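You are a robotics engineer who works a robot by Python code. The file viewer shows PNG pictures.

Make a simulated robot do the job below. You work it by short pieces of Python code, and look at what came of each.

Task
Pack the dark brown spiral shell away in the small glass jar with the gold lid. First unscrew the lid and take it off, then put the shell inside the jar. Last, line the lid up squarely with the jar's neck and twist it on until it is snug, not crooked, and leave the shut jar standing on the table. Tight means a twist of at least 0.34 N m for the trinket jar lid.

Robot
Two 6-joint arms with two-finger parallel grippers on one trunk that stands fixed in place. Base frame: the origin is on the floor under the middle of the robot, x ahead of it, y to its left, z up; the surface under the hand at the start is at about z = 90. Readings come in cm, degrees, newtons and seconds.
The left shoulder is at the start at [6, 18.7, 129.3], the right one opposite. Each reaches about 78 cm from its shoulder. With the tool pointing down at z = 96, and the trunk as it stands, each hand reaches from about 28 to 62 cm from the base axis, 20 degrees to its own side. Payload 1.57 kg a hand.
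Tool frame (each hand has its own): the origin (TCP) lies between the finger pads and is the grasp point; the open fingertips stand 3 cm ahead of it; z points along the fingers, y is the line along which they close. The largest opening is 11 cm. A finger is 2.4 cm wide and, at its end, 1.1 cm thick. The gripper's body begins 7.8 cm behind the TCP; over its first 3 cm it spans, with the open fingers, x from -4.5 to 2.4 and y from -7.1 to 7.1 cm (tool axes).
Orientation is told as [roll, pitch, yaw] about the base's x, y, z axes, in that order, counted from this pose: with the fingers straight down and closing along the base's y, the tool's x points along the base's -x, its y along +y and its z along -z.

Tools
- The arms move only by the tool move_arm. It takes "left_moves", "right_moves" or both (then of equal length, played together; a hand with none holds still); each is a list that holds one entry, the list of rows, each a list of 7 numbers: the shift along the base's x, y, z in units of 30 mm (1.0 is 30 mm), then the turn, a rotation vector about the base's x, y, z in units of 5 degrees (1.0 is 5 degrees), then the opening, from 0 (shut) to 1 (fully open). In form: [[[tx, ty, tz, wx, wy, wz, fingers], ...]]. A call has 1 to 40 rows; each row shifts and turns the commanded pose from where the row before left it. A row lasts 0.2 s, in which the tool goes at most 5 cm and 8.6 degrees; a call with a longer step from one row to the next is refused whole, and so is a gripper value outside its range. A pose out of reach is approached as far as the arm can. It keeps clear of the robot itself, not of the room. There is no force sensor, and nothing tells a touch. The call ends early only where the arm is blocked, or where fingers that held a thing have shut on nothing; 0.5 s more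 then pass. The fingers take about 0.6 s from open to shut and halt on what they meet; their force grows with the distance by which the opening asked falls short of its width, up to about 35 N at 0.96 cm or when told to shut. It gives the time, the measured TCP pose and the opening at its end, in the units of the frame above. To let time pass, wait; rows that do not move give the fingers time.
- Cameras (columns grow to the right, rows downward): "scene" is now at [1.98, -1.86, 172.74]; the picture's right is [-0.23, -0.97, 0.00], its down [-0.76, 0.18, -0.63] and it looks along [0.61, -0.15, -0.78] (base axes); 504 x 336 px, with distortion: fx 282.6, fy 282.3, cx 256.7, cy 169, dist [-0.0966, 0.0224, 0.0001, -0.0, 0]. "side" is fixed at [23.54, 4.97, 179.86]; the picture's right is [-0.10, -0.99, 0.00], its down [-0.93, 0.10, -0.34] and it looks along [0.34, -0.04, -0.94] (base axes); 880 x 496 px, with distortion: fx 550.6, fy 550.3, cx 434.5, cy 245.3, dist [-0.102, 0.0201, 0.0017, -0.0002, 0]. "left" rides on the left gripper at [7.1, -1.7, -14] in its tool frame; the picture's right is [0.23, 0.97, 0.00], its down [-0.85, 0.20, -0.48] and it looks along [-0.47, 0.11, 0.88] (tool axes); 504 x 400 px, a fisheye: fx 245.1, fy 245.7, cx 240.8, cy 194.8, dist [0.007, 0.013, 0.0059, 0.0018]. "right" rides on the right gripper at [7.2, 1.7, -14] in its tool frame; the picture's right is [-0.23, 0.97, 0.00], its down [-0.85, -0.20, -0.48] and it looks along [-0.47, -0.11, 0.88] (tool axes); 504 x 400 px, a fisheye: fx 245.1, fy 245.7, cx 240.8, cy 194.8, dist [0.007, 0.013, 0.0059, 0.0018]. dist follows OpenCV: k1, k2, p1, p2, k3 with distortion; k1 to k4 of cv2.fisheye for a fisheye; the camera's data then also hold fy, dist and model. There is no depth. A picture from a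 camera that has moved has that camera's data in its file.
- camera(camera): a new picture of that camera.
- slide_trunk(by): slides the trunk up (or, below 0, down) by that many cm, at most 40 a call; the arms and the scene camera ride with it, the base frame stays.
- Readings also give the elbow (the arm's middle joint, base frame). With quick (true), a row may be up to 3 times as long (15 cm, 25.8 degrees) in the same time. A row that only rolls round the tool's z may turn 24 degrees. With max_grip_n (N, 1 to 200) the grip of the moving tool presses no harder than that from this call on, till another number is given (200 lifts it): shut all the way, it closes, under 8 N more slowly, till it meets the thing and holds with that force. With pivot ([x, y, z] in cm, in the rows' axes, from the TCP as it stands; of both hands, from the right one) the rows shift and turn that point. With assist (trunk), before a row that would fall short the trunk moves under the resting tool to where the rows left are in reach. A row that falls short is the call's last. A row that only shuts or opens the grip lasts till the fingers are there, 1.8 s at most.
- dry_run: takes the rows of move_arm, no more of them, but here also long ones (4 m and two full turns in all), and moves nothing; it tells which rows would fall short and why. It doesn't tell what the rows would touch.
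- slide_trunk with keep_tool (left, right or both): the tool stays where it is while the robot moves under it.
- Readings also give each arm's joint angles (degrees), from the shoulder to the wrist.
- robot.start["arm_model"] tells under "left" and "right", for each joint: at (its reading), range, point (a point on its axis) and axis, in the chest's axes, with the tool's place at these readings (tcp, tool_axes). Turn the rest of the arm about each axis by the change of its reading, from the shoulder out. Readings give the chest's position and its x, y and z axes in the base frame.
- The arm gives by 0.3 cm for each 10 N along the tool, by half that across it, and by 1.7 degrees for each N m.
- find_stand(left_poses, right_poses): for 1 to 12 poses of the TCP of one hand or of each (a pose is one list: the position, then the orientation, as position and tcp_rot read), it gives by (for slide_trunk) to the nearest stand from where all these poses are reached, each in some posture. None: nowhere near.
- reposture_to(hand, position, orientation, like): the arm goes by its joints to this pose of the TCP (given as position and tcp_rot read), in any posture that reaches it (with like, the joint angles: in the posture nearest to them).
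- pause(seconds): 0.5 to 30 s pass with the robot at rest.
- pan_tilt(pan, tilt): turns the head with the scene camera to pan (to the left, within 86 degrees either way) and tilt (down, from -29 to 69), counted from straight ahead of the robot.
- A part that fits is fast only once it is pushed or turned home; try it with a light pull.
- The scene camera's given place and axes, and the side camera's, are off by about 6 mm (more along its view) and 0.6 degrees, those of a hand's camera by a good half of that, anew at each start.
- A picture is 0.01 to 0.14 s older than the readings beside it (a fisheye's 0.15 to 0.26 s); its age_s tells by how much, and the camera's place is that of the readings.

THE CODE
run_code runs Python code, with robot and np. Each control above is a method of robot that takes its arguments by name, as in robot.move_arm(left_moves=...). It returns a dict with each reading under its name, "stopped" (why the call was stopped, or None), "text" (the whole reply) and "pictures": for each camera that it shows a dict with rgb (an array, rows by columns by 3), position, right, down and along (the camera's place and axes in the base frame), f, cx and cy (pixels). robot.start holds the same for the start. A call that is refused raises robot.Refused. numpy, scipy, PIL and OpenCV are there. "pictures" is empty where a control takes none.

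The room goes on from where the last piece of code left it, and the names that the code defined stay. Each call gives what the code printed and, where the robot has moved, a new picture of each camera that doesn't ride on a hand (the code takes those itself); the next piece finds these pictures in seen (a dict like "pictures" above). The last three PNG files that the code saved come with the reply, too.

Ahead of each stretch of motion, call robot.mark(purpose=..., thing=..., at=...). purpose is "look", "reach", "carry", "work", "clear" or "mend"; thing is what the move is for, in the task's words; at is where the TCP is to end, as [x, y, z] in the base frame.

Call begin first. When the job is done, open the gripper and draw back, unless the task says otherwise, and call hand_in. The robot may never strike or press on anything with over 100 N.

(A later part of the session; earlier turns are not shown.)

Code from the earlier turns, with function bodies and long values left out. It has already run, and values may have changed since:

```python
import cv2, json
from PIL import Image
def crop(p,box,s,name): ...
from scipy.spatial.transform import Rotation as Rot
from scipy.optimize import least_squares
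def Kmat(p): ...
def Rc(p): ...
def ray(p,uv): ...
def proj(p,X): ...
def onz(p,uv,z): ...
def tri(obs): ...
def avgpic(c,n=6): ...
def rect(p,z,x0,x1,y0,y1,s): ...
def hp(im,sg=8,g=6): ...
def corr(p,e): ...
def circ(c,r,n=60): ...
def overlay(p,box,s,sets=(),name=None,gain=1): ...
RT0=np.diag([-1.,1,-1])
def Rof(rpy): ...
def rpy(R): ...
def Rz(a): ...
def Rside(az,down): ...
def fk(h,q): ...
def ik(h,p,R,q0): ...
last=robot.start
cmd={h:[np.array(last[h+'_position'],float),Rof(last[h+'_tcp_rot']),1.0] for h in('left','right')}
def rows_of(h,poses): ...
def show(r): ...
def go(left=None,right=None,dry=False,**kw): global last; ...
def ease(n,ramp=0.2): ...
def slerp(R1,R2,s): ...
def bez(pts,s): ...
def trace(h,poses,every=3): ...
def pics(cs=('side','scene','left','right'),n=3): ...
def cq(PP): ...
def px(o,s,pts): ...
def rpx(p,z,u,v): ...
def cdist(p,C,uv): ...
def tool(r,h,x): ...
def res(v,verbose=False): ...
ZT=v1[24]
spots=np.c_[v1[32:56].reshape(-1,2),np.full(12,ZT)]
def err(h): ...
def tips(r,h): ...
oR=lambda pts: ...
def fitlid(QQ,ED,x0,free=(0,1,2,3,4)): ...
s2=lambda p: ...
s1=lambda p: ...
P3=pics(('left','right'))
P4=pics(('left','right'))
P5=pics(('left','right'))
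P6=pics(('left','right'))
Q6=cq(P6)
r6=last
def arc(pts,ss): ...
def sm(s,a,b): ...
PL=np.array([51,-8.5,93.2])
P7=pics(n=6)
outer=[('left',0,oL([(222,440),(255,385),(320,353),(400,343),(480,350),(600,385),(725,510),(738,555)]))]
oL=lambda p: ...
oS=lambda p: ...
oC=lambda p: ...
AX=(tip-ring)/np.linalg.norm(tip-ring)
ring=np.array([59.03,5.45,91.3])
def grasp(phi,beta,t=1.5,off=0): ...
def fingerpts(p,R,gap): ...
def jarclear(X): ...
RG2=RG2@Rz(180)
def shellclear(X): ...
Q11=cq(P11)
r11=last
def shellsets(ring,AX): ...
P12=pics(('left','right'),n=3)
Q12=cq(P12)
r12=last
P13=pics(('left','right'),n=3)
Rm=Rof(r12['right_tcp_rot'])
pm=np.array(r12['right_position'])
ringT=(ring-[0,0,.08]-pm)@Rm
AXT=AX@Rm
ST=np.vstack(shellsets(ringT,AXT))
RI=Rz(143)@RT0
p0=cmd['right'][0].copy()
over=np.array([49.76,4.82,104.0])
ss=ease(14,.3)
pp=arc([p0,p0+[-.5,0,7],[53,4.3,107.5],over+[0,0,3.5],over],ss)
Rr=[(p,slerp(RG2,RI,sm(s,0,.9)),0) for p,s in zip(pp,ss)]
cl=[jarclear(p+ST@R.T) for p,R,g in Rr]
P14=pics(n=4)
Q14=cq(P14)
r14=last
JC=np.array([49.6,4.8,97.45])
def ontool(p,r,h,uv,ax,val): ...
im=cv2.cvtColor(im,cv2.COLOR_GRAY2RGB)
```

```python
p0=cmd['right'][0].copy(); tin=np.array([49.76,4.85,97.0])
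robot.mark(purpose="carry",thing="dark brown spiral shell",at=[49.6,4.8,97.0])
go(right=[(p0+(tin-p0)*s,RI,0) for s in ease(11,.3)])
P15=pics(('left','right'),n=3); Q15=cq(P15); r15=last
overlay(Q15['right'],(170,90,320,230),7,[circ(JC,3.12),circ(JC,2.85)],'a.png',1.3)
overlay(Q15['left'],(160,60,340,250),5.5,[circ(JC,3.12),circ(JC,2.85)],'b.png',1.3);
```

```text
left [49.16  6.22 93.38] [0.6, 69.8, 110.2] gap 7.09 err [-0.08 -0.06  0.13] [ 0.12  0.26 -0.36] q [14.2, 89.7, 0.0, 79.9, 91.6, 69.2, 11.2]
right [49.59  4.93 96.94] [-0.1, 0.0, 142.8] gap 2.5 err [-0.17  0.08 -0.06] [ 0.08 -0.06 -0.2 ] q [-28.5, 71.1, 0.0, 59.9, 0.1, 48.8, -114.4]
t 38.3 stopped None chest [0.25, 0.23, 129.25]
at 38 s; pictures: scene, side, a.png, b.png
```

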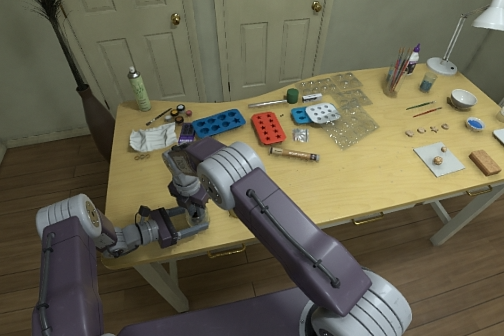

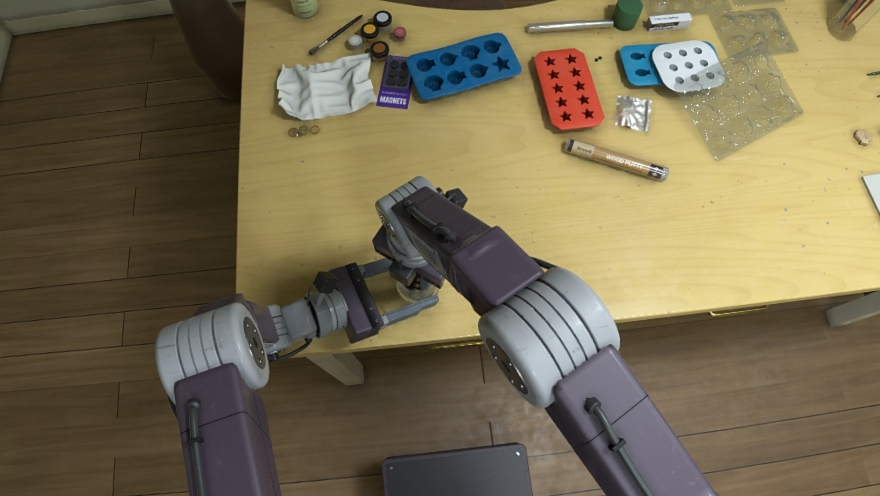

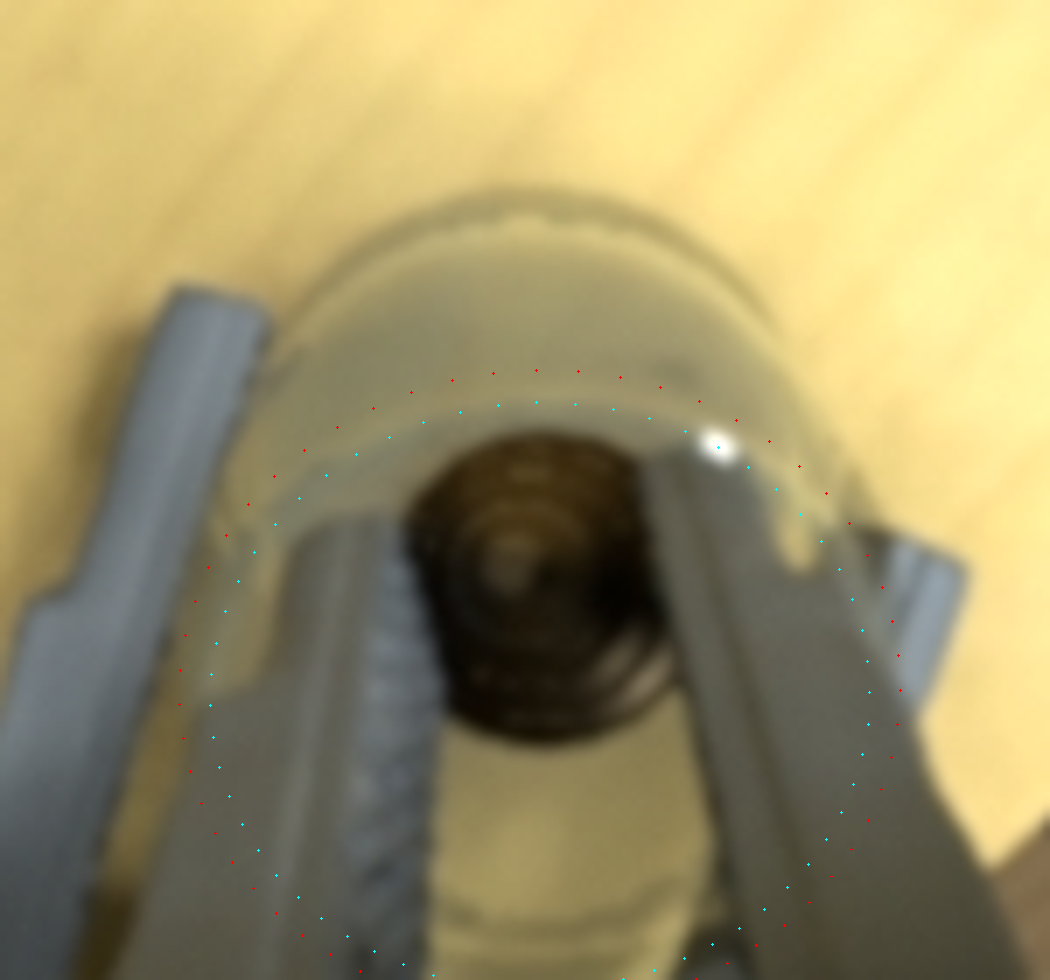

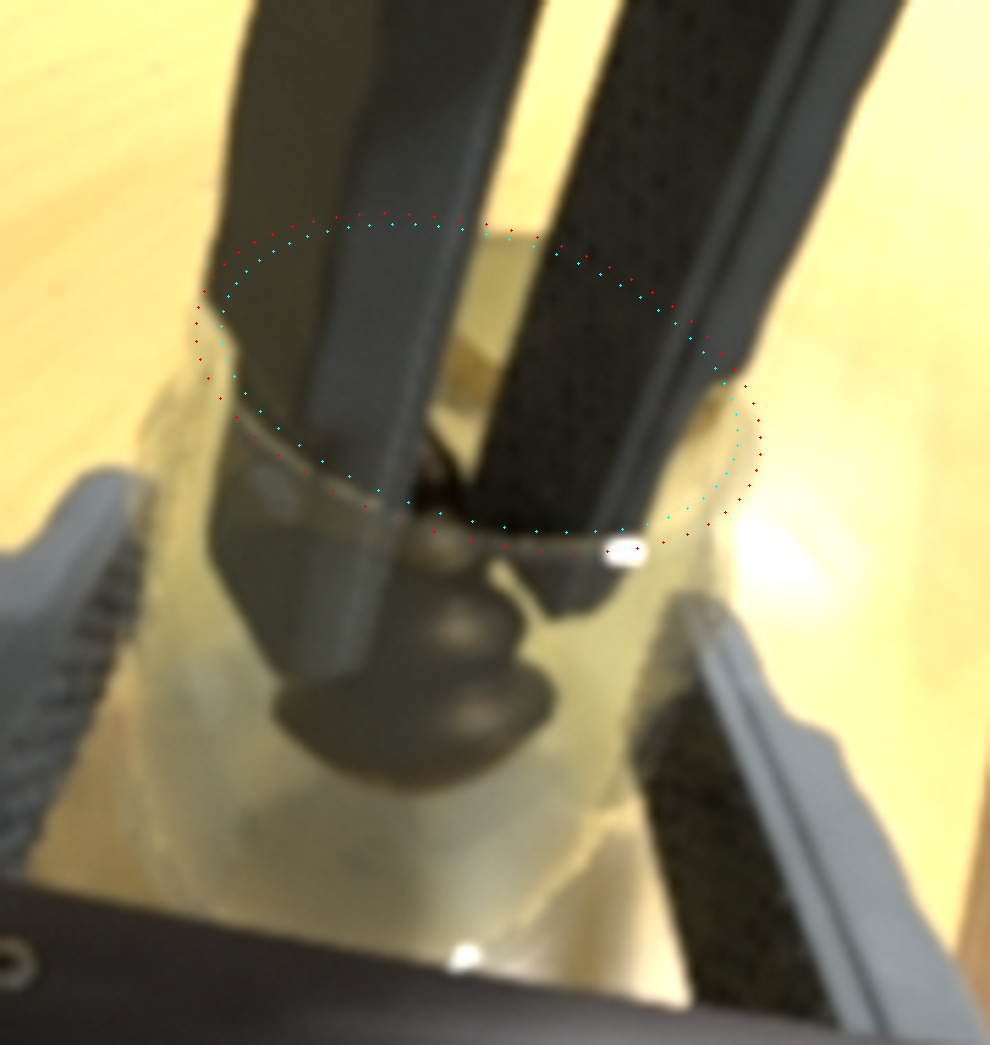

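```python
robot.mark(purpose="clear",thing="dark brown spiral shell",at=[49.6,4.8,101.5])
go(right=[(tin,RI,.258),(tin,RI,.258)])
P16=pics(('left','right'),n=2); Q16=cq(P16); r16=last
a=overlay(Q16['right'],(170,90,320,240),5,[],None,1.3); b=overlay(Q16['left'],(160,70,340,250),750/180,[],None,1.3); Image.fromarray(np.hstack([a,b])).save('a.png')
```

```text
left [49.16  6.22 93.38] [0.7, 69.8, 110.3] gap 7.09 err [-0.08 -0.06  0.13] [ 0.1   0.29 -0.36] q [14.2, 89.7, 0.0, 79.9, 91.6, 69.2, 11.2]
right [49.58  4.96 96.94] [0.0, 0.0, 142.8] gap 2.82 err [-0.18  0.11 -0.06] [ 0.   0.  -0.2] q [-28.5, 71.2, 0.0, 59.6, 0.0, 49.0, -114.3]
t 38.9 stopped None chest [0.25, 0.23, 129.25]
at 39 s; pictures: scene, side, a.png
```

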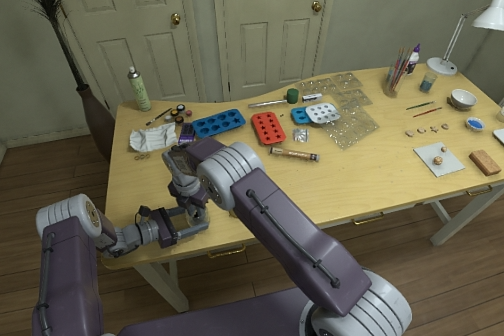

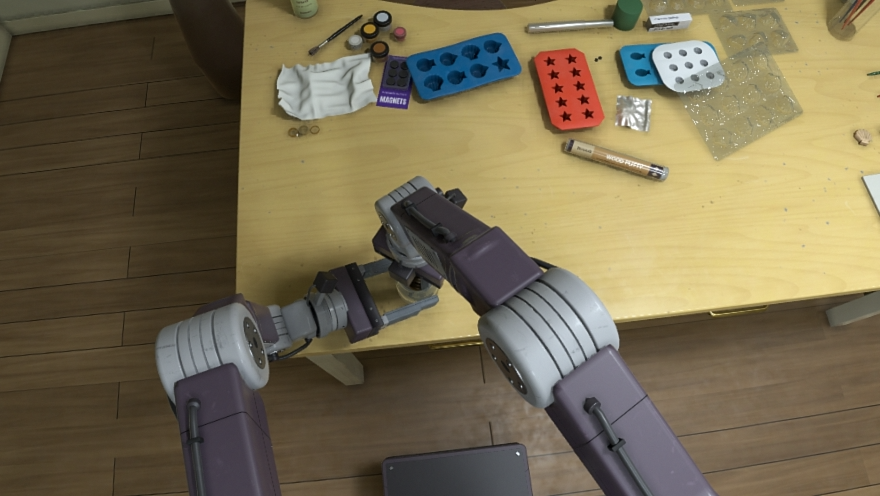

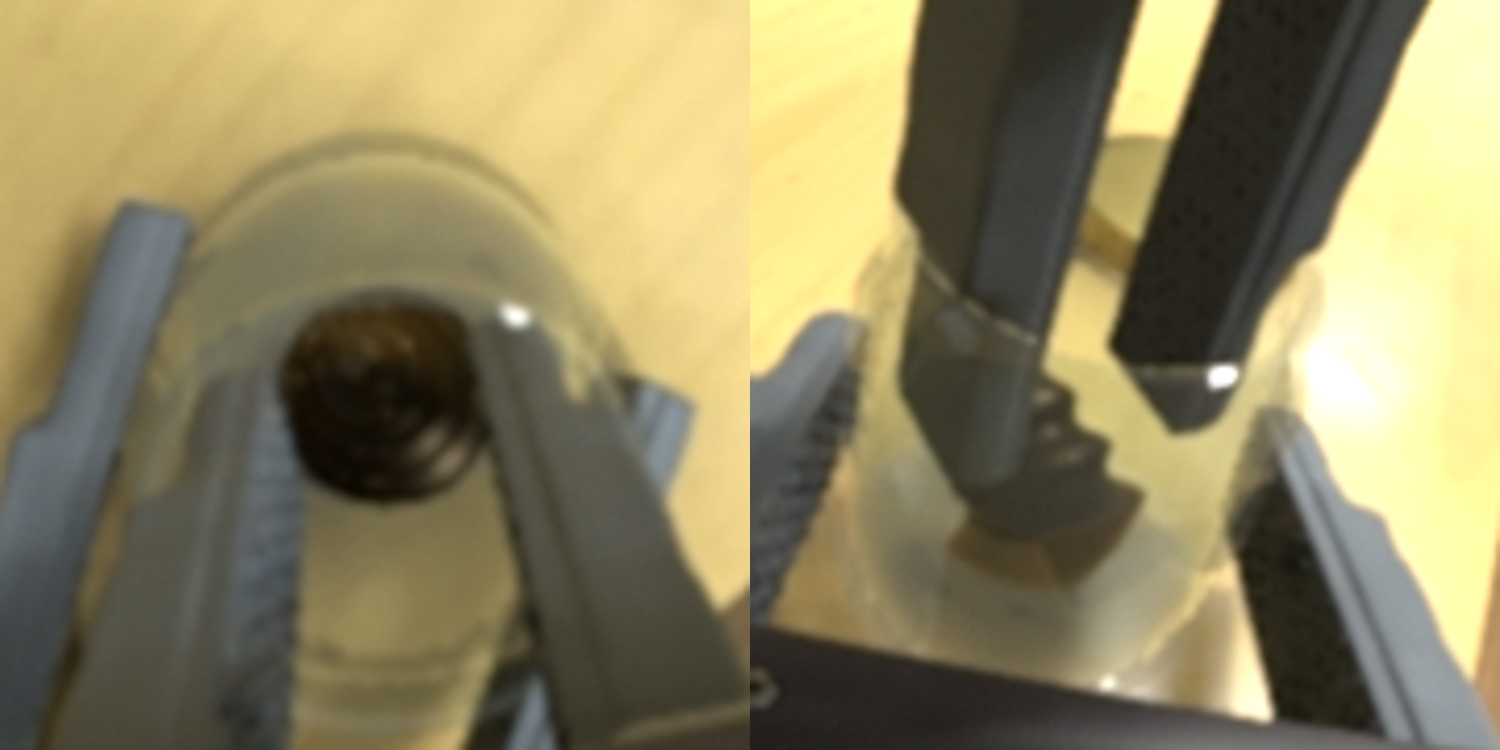

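```python
RP2=Rz(180)@RT0
up=[(tin+[.03,-.03,dz],RI,.258) for dz in(.4,1.3,2.7,4.3)]
p0=up[-1][0]; n=13; t=(np.arange(n)+.5)/n; w=np.minimum(np.minimum(1,.7+t*1.5),(1-t)/.35); ss=np.cumsum(w)/w.sum()
pp=arc([p0,p0+[0,0,4.5],[51,-8.5,106],[51,-8.5,101],PL],ss)
Rr=up+[(p,slerp(RI,RP2,sm(s,0.0,.75)),.258+(.77-.258)*sm(s,.05,.65)) for p,s in zip(pp,ss)]
cl=[jarclear(fingerpts(p,R,g*11)) for p,R,g in Rr[3:]]; print(np.round(cl,1)); assert min(cl)>.7
robot.mark(purpose="reach",thing="gold lid",at=[float(x) for x in PL])
go(right=Rr)
P17=pics(n=3); Q17=cq(P17); r17=last
Image.fromarray(np.hstack([overlay(q['right'],(150,100,340,250),3.8,[],None,1.1) for q in(P7,P17)])).save('a.png')
overlay(Q17['left'],(160,60,340,250),5,[circ(JC,3.12)],'b.png',1.2);
```

```text
[0.8 2.3 3.3 3.8 3.8 3.3 2.9 3.1 3.8 3.9 4.  3.9 3.9 3.9]
left [49.16  6.2  93.38] [0.5, 69.8, 110.2] gap 7.09 err [-0.08 -0.08  0.13] [ 0.13  0.23 -0.27] q [14.2, 89.7, 0.0, 79.9, 91.5, 69.2, 11.1]
right [50.96 -8.45 93.3 ] [0.1, 0.1, 179.9] gap 8.43 err [-0.04  0.05  0.1 ] [-0.1 -0.1 -0.1] q [-12.9, 70.2, 0.0, 73.0, -0.2, 36.8, -166.9]
t 42.7 stopped None chest [0.26, 0.18, 129.25]
at 43 s; pictures: scene, side, a.png, b.png
```

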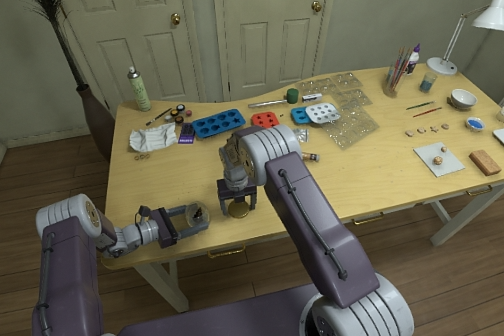

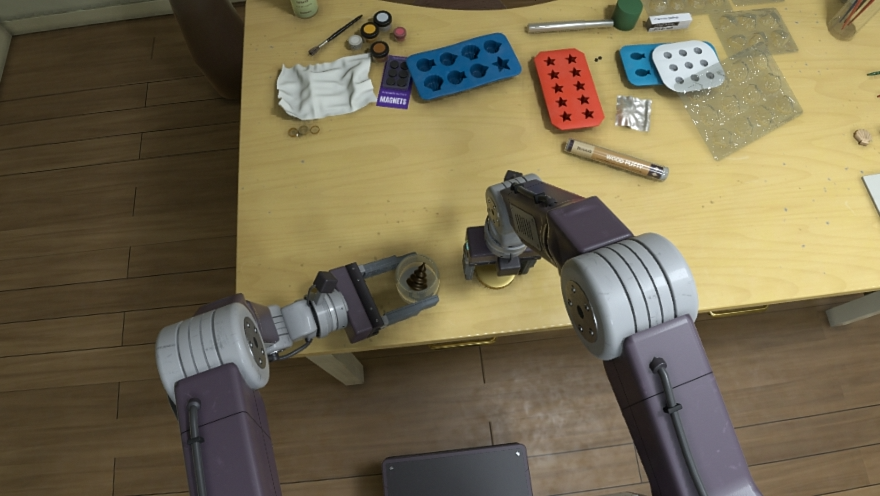

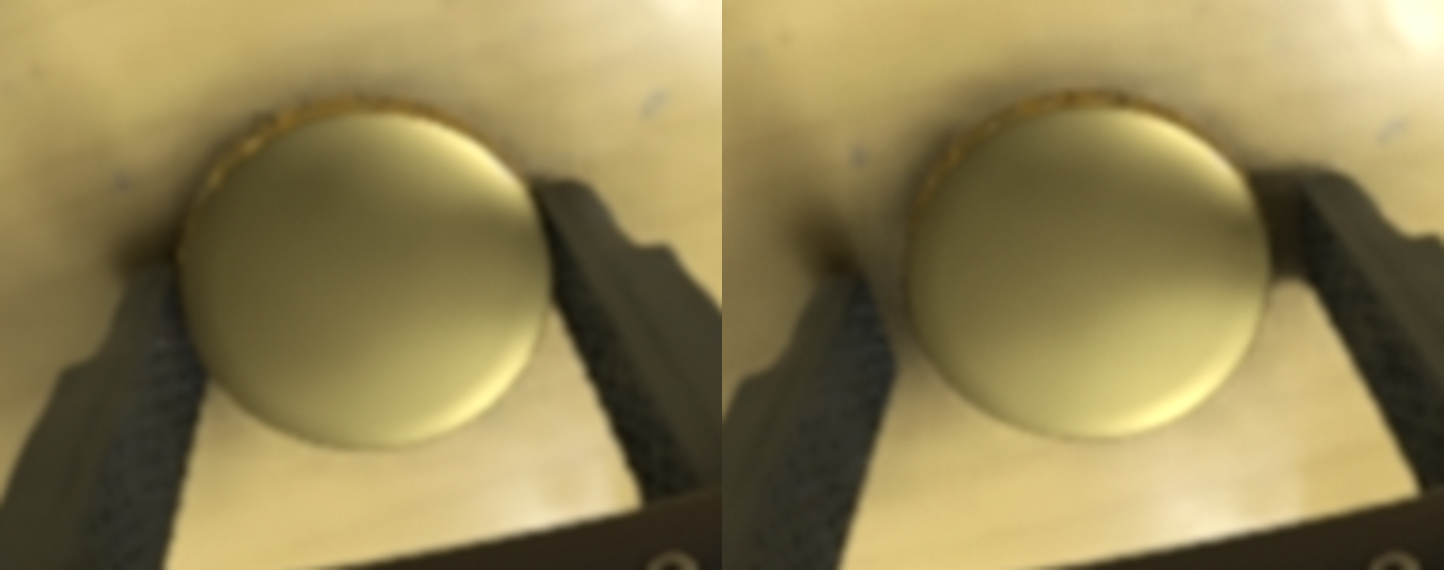

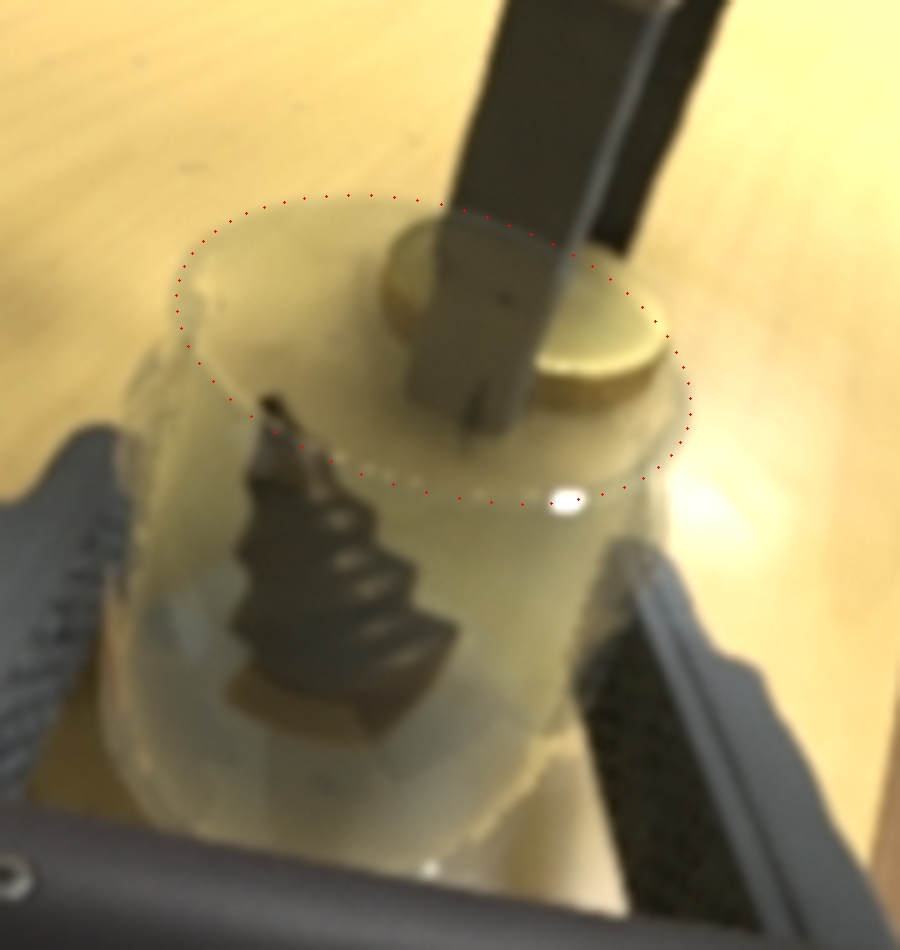

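```python
pl2=PL+[.03,0,-.1]
robot.mark(purpose="reach",thing="gold lid",at=[float(x) for x in pl2])
go(right=[(pl2,RP2,.68),(pl2,RP2,0)],max_grip_n=16)
P18=pics(('right',),n=2); r18=last
assert 6.7<last['right_finger_gap']<7.05
RS=Rz(196)@RT0; over=np.array([49.74,4.85,101.3])
ss=ease(14,.35); pp=arc([pl2,[51,-8.5,101],[51,-8.5,106],over+[0,0,4],over],ss)
robot.mark(purpose="carry",thing="gold lid",at=[49.6,4.85,100.0])
go(right=[(p,slerp(RP2,RS,sm(s,.1,.9)),0) for p,s in zip(pp,ss)])
P19=pics(('left','right'),n=3); Q19=cq(P19); r19=last
Image.fromarray(np.hstack([overlay(q['right'],(150,100,340,250),2.6,[],None,1.1) for q in(P6,P18,P19)])).save('a.png')
Image.fromarray(np.hstack([overlay(q['left'],(160,50,340,250),4,[circ([49.6,4.8,r['right_position'][2]-2.0],3.46),circ([49.6,4.8,r['right_position'][2]-3.15],3.46),circ(JC,3.12)],None,1.2) for q,r in((Q6,r6),(Q19,r19))])).save('b.png')
```

```text
left [49.16  6.19 93.38] [0.5, 69.8, 110.2] gap 7.09 err [-0.08 -0.09  0.13] [ 0.13  0.23 -0.27] q [14.2, 89.7, 0.0, 79.9, 91.5, 69.2, 11.1]
right [50.89 -8.51 93.11] [0.0, -0.2, 180.0] gap 6.89 err [-0.14 -0.01  0.01] [0.  0.2 0. ] q [-12.8, 70.5, 0.0, 72.5, 0.1, 37.1, -167.3]
t 44.2 stopped None chest [0.26, 0.17, 129.25]
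left [49.16  6.22 93.38] [0.6, 69.9, 110.3] gap 7.09 err [-0.08 -0.06  0.13] [ 0.02  0.23 -0.26] q [14.2, 89.7, 0.0, 79.9, 91.6, 69.2, 11.2]
right [ 49.59   5.04 101.28] [0.1, -0.2, -164.1] gap 6.89 err [-0.15  0.19 -0.02] [-0.15  0.16 -0.1 ] q [-28.5, 65.3, 0.0, 61.6, -0.1, 53.3, -167.4]
t 47.8 stopped None chest [0.25, 0.23, 129.25]
at 48 s; pictures: scene, side, a.png, b.png
```

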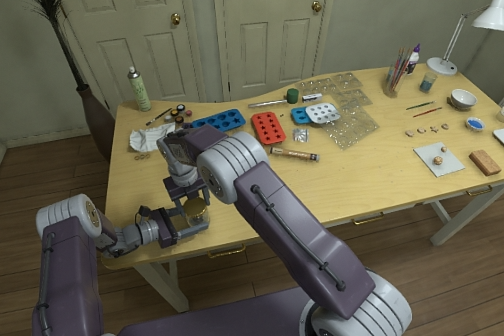

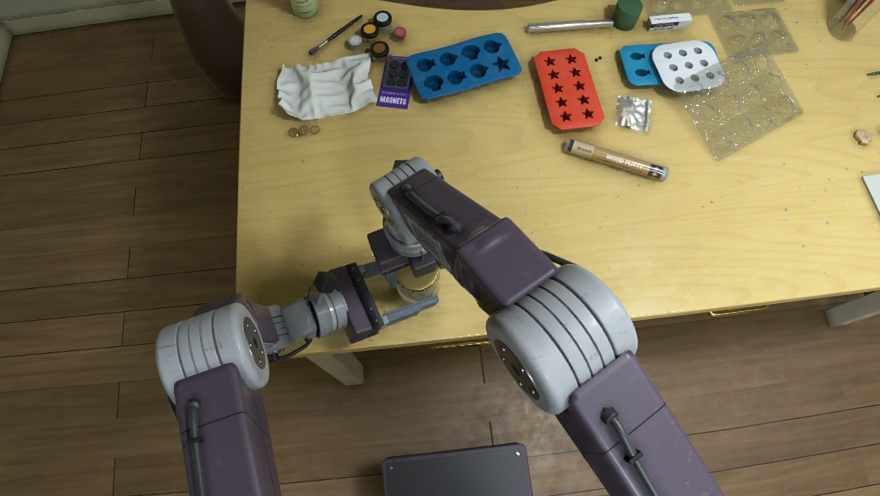

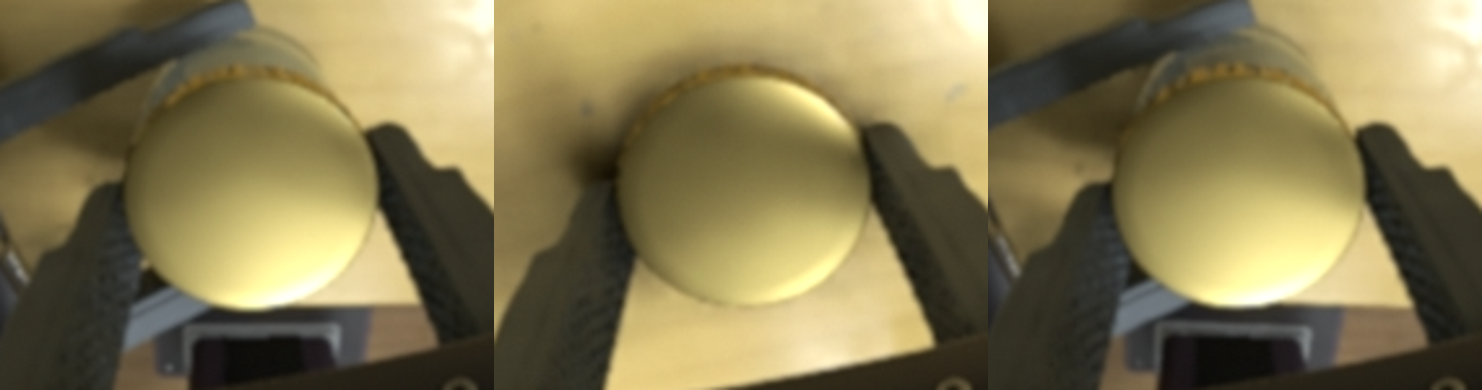

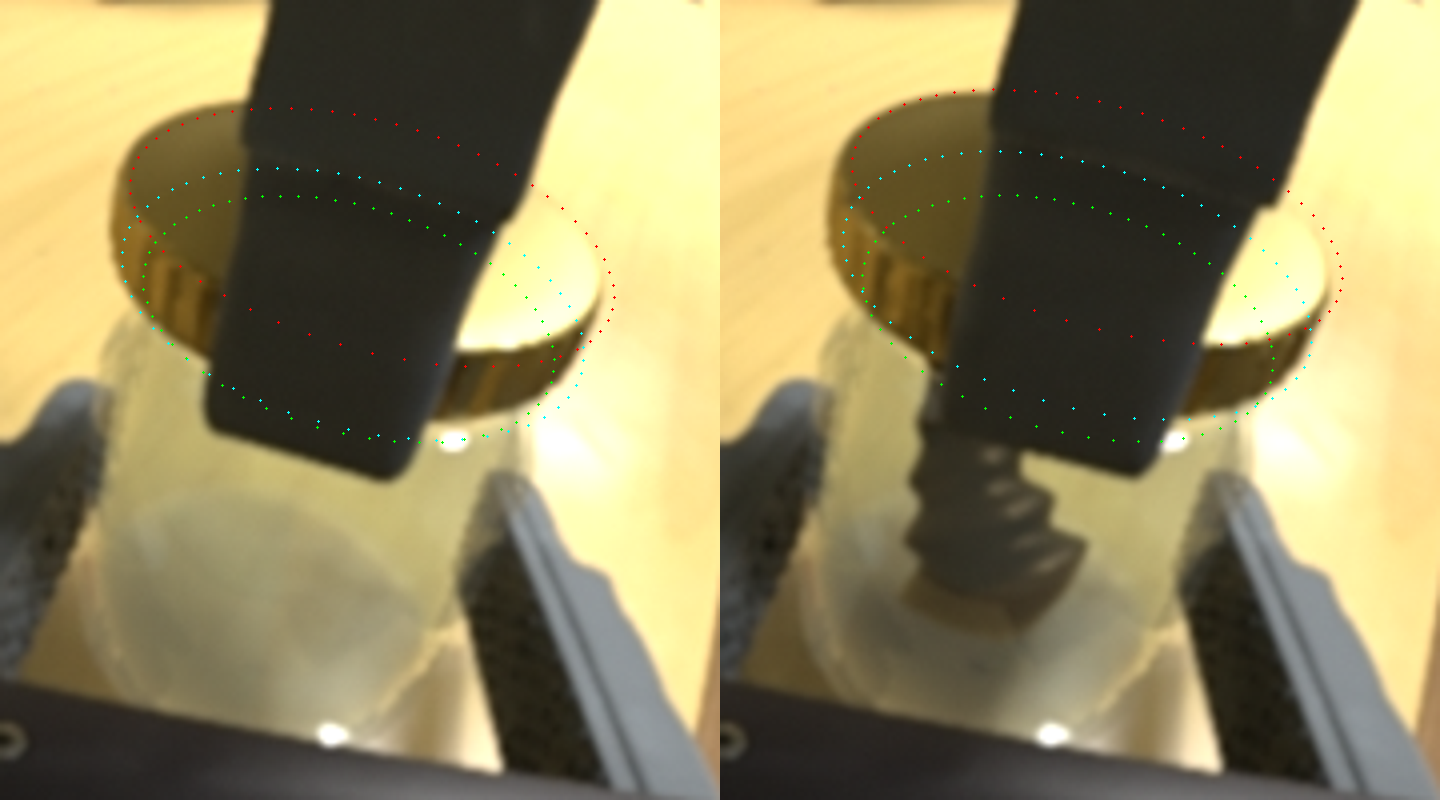

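```python
o=lambda p,y0,dx=0:px((160,y0),4,np.array(p)-[dx,0])
e19=[('left',0,o([(833,165),(860,122),(920,98),(985,92),(1285,205),(1318,240),(1328,280)],50,720)),('left',1,o([(828,250),(850,300),(900,352),(940,375),(1190,417),(1250,402),(1298,365)],50,720))]
e3=[('left',0,o([(113,225),(135,178),(200,143),(280,134),(350,139),(420,160),(465,186)],60)),('left',1,o([(108,295),(130,350),(200,410),(280,450),(360,468)],60))]
e4=[('left',0,o([(1020,127),(1100,138),(1160,158),(1270,232),(1300,290)],60,720)),('left',1,o([(960,420),(1050,452),(1130,459),(1200,449),(1255,420)],60,720))]
e5=[('left',0,o([(115,195),(145,147),(225,118),(560,235),(586,295)],60)),('left',1,o([(110,280),(135,330),(190,380),(420,446),(480,435),(535,405)],60))]
for nm,e in(('shut',e3),('120',e4),('328',e5),('now',e19)): print(nm,fitlid(Q19,e,[49.6,4.8,98,3.47,1.15],(0,1,2)))
print(fitlid(Q19,outer,[49.6,4.8,97.45,3.1,0],(0,1,3)))
```

```text
shut (array([49.7 ,  4.74, 97.64,  3.47,  1.15]), np.float64(0.4379006772198626))
120 (array([49.59,  4.68, 97.82,  3.47,  1.15]), np.float64(0.32099379308491066))
328 (array([49.69,  4.76, 98.06,  3.47,  1.15]), np.float64(0.36421923061804795))
now (array([49.77,  4.93, 99.21,  3.47,  1.15]), np.float64(0.6360203548561504))
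(array([49.66,  4.79, 97.45,  3.12,  0.  ]), np.float64(0.4819399098331467))
at 48 s; pictures: none, as the robot has not moved
```

```python
p0=cmd['right'][0].copy(); seat=np.array([p0[0]-.08,p0[1]-.14,99.9])
robot.mark(purpose="carry",thing="gold lid",at=[49.55,4.88,100.0])
go(right=[(p0+(seat-p0)*np.array([min(1,3*s),min(1,3*s),s]),RS,0) for s in ease(6,.3)])
P20=pics(('left','right'),n=3); Q20=cq(P20); r20=last
ref=lambda z:[circ([49.68,4.75,z],3.47),circ([49.68,4.75,z-1.15],3.47)]
def lv(PP,z,s=4):
    q=dict(Q19['left']); q['rgb']=PP['left']['rgb']; return overlay(q,(160,60,340,260),s,ref(z),None,1.2)
Image.fromarray(np.hstack([lv(P5,98.06),lv(P20,98.06)])).save('a.png')
```

```text
left [49.15  6.22 93.37] [0.8, 69.9, 110.4] gap 7.09 err [-0.09 -0.06  0.12] [-0.    0.29 -0.35] q [14.2, 89.9, 0.0, 79.6, 91.5, 69.3, 11.4]
right [ 49.5    4.82 100.22] [-0.3, -0.2, -164.1] gap 6.94 err [-0.16  0.11  0.32] [ 0.23  0.27 -0.1 ] q [-28.2, 66.6, 0.0, 61.7, 0.5, 51.8, -168.1]
t 49.3 stopped None chest [0.28, 0.14, 129.2]
at 49 s; pictures: scene, side, a.png
```

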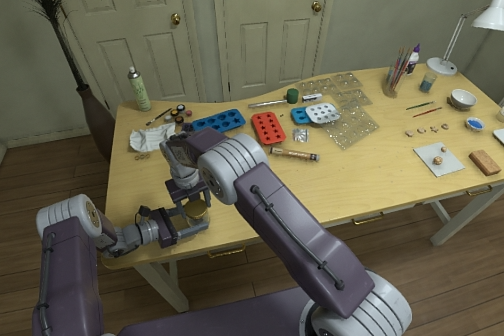

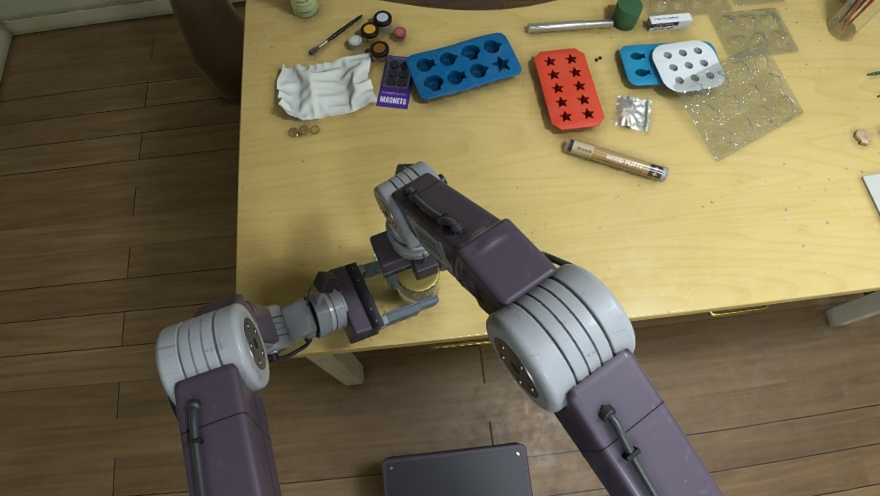

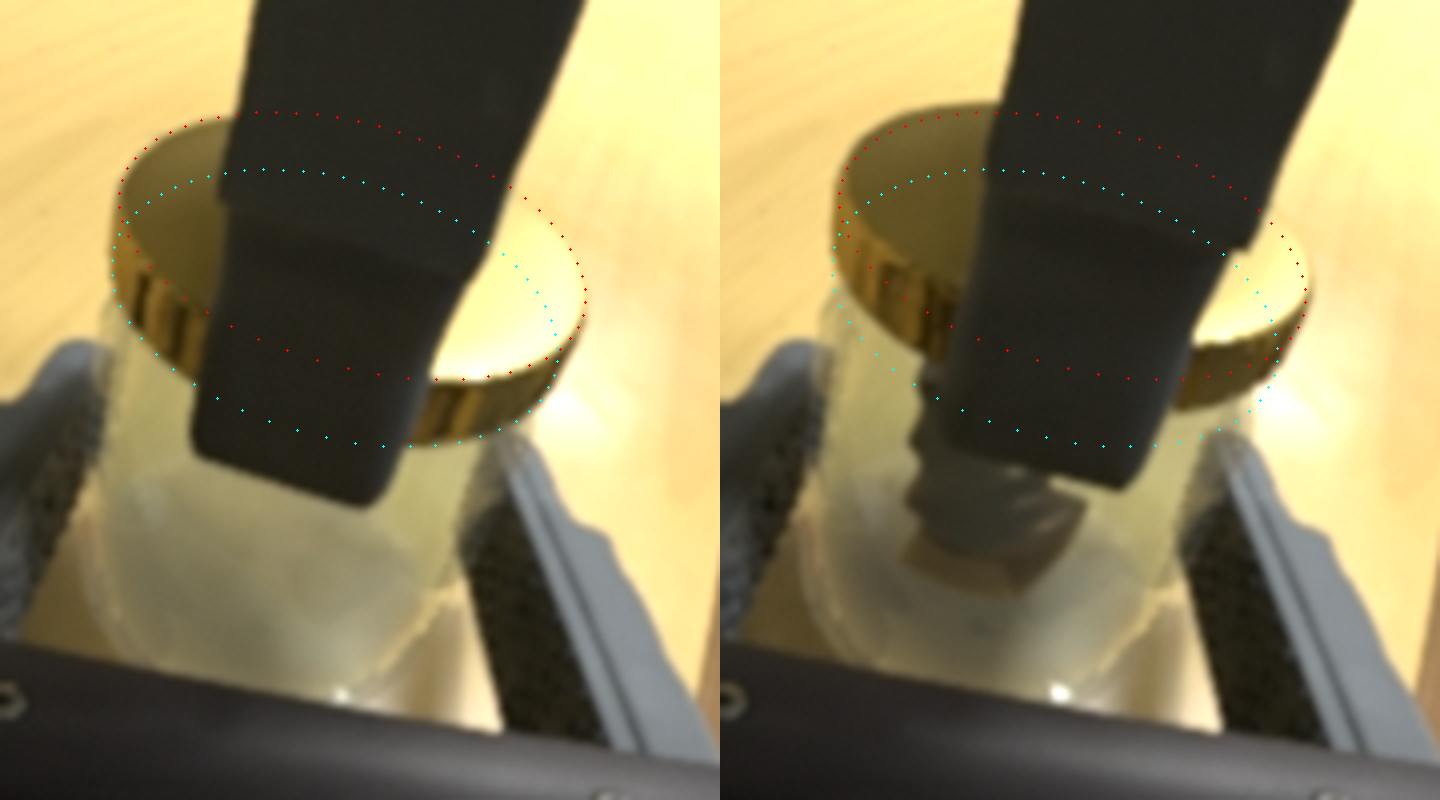

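```python
P20=pics(n=6); Q20=cq(P20)
overlay(Q20['left'],(175,70,320,190),8,[circ([49.66,4.79,97.45],3.12)],'a.png',1.0)
Image.fromarray(np.hstack([overlay(q['right'],(180,95,315,235),5.4,[],None,1.1) for q in(P5,P20)])).save('b.png')
Image.fromarray(np.hstack([overlay(q['right'],(180,95,315,235),5.4,[],None,1.1) for q in(P19,P20)])).save('c.png')
```

```text
at 49 s; pictures: a.png, b.png, c.png
```

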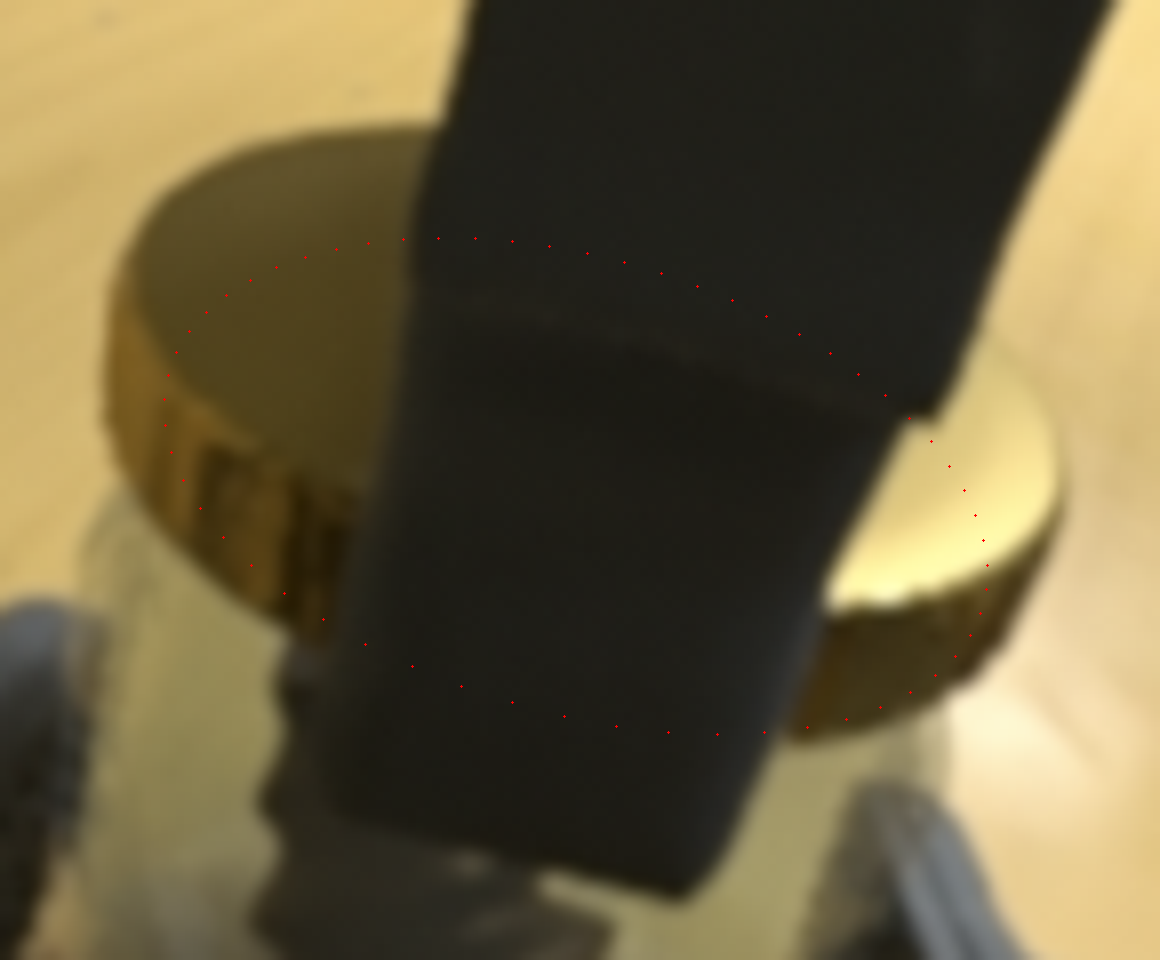

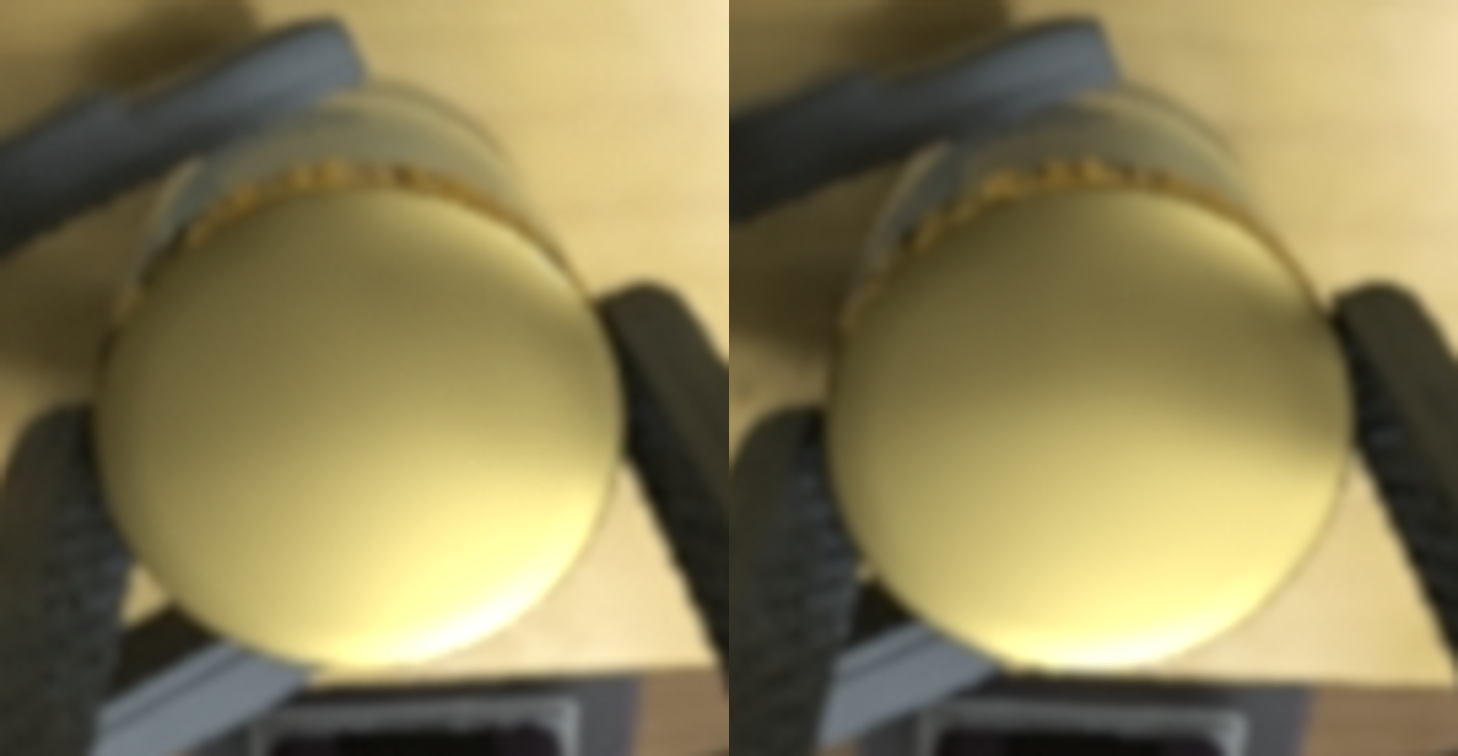

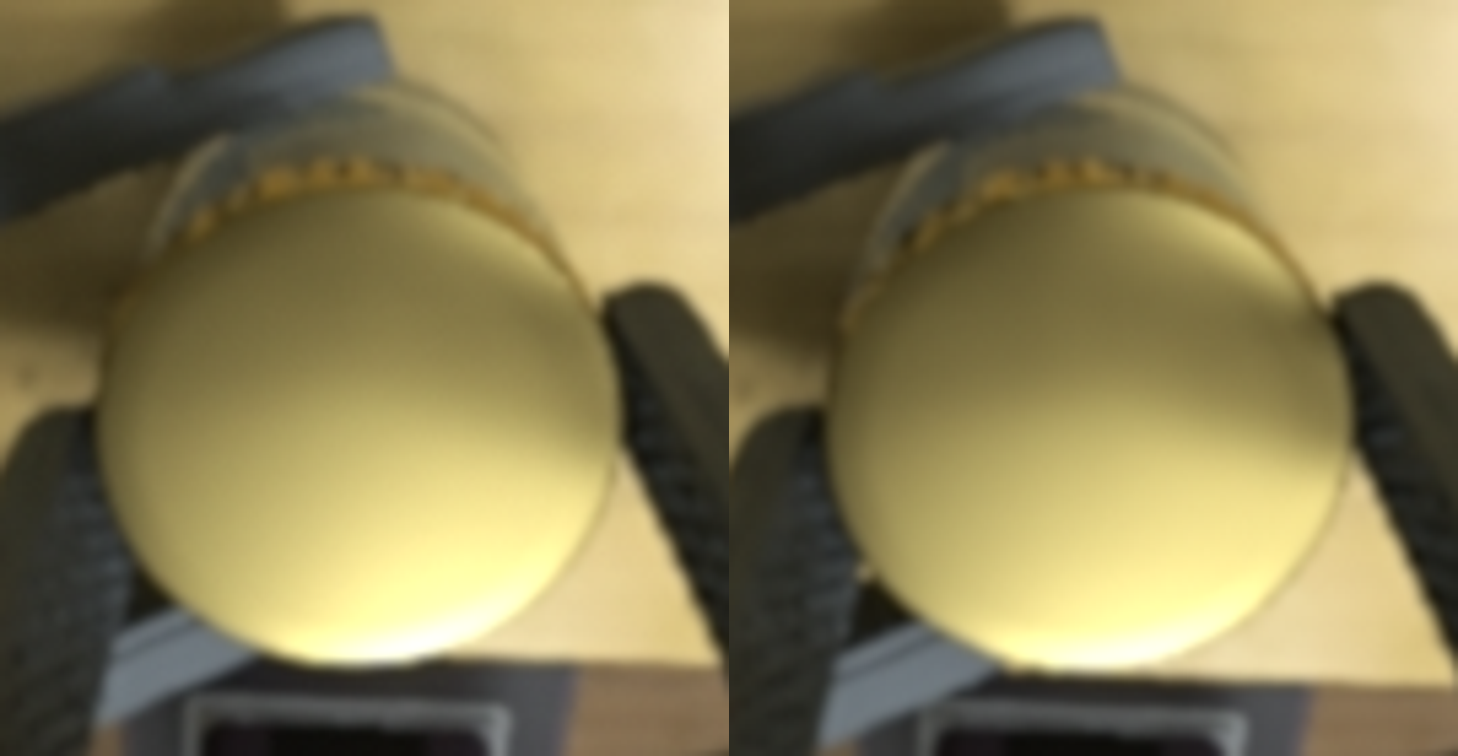

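```python
from scipy.ndimage import map_coordinates
def lidc(x,b,rad=3.47,hh=1.15,n=361):
    R=Rot.from_rotvec(np.radians([x[3],x[4],0])).as_matrix(); return np.array(x[:3])+circ([0,0,-b*hh],rad,n)@R.T
def snap(p,C,uv,sgn):
    # move each outline point to the strongest edge along the normal
    c=proj(p,C); g=cv2.GaussianBlur(p['rgb'].astype(np.float32),(0,0),.6); out=[]
    for q in uv:
        k=np.argmin(np.linalg.norm(c[:-1]-q,axis=1)); t=c[k+1]-c[k-1 if k else -2]; t/=np.linalg.norm(t); nn=np.array([-t[1],t[0]])
        s=np.linspace(-2,2,41); pr=np.mean([[map_coordinates(g[...,ch],[(q[1]+s*nn[1]+a*t[1]),(q[0]+s*nn[0]+a*t[0])],order=3) for ch in range(3)] for a in(-1.5,0,1.5)],0)
        d=np.linalg.norm(np.gradient(pr,axis=1),axis=0); out.append(q+nn*s[d.argmax()])
    return np.array(out)
def fit5(PP,ed,x0,tilt=True):
    q=dict(Q19['left']); q['rgb']=PP['left']['rgb']; x=np.array(x0,float)
    ed=[(c,b,snap(q,lidc(x,b),uv,1)) for c,b,uv in ed]
    f=lambda x:np.r_[np.concatenate([cdist(q,lidc(x,b),uv) for c,b,uv in ed]),x[3:]*(0.02 if tilt else 10)]
    s=least_squares(f,x); return s.x,round(float(np.sqrt(np.mean(s.fun**2))),2),.3*np.sqrt(np.diag(np.linalg.inv(s.jac.T@s.jac)))
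o8=lambda p:px((175,70),8,p)
e20=[('left',0,o8([(115,265),(160,195),(250,145),(340,125),(420,120),(1000,350),(1050,410),(1068,480)])),('left',1,o8([(103,430),(135,505),(200,575),(260,622),(810,742),(900,717),(975,680)]))]
for nm,PP,e,z in(('shut',P3,e3,97.64),('120',P4,e4,97.8),('328',P5,e5,98.05),('above',P19,e19,99.2),('now',P20,e20,98.4)):
    print(nm,fit5(PP,e,[49.68,4.75,z,0,0]),fit5(PP,e,[49.68,4.75,z,0,0],False)[:2])
```

```text
shut (array([49.75,  4.6 , 97.54, -0.85, -0.25]), 0.45, array([0.07, 0.12, 0.1 , 0.67, 0.4 ])) (array([49.66,  4.75, 97.66, -0.  , -0.  ]), 0.46)
120 (array([49.65,  4.39, 97.59, -1.95,  0.17]), 0.5, array([0.01, 0.14, 0.1 , 0.75, 0.39])) (array([49.65,  4.74, 97.84, -0.  ,  0.  ]), 0.55)
328 (array([49.7 ,  4.71, 98.  ,  0.66, -0.26]), 0.32, array([0.01, 0.03, 0.02, 0.41, 0.25])) (array([49.71,  4.69, 97.98,  0.  , -0.  ]), 0.36)
above (array([49.8 ,  4.8 , 99.16, -0.44,  0.26]), 0.55, array([0.01, 0.02, 0.01, 0.28, 0.2 ])) (array([49.79,  4.82, 99.17, -0.01,  0.01]), 0.57)
now (array([49.78,  4.58, 98.32,  2.16,  1.5 ]), 0.47, array([0.01, 0.02, 0.02, 0.31, 0.19])) (array([49.79,  4.46, 98.23,  0.02,  0.03]), 0.86)
at 49 s; pictures: none, as the robot has not moved
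```

```python
p0=cmd['right'][0].copy(); d=np.array([-.14,.22,0])
robot.mark(purpose="mend",thing="gold lid, whose edge rests on the jar's rim",at=[49.42,5.0,99.95])
go(right=[(p0+.3*d+[0,0,.3],RS,0),(p0+.8*d+[0,0,.42],RS,0),(p0+d+[0,0,.42],RS,0),(p0+d+[0,0,.3],RS,0),(p0+d+[0,0,.1],RS,0),(p0+.9*d+[0,0,-.05],RS,0)])
P21=pics(('left','right'),n=4); Q21=cq(P21); r21=last
Image.fromarray(np.hstack([lv(P5,98.0),lv(P21,98.0)])).save('a.png')
```

```text
left [49.12  6.23 93.37] [0.7, 69.9, 110.2] gap 7.09 err [-0.12 -0.05  0.12] [ 0.01  0.26 -0.46] q [14.2, 89.8, 0.0, 79.8, 91.5, 69.2, 11.2]
right [49.54  4.89 99.87] [0.4, 0.0, -164.1] gap 6.93 err [ 0.01 -0.02  0.02] [-0.38 -0.11 -0.1 ] q [-28.7, 66.7, 0.0, 62.0, -0.3, 51.4, -167.0]
t 50.6 stopped None chest [0.3, 0.14, 129.2]
at 51 s; pictures: scene, side, a.png
```

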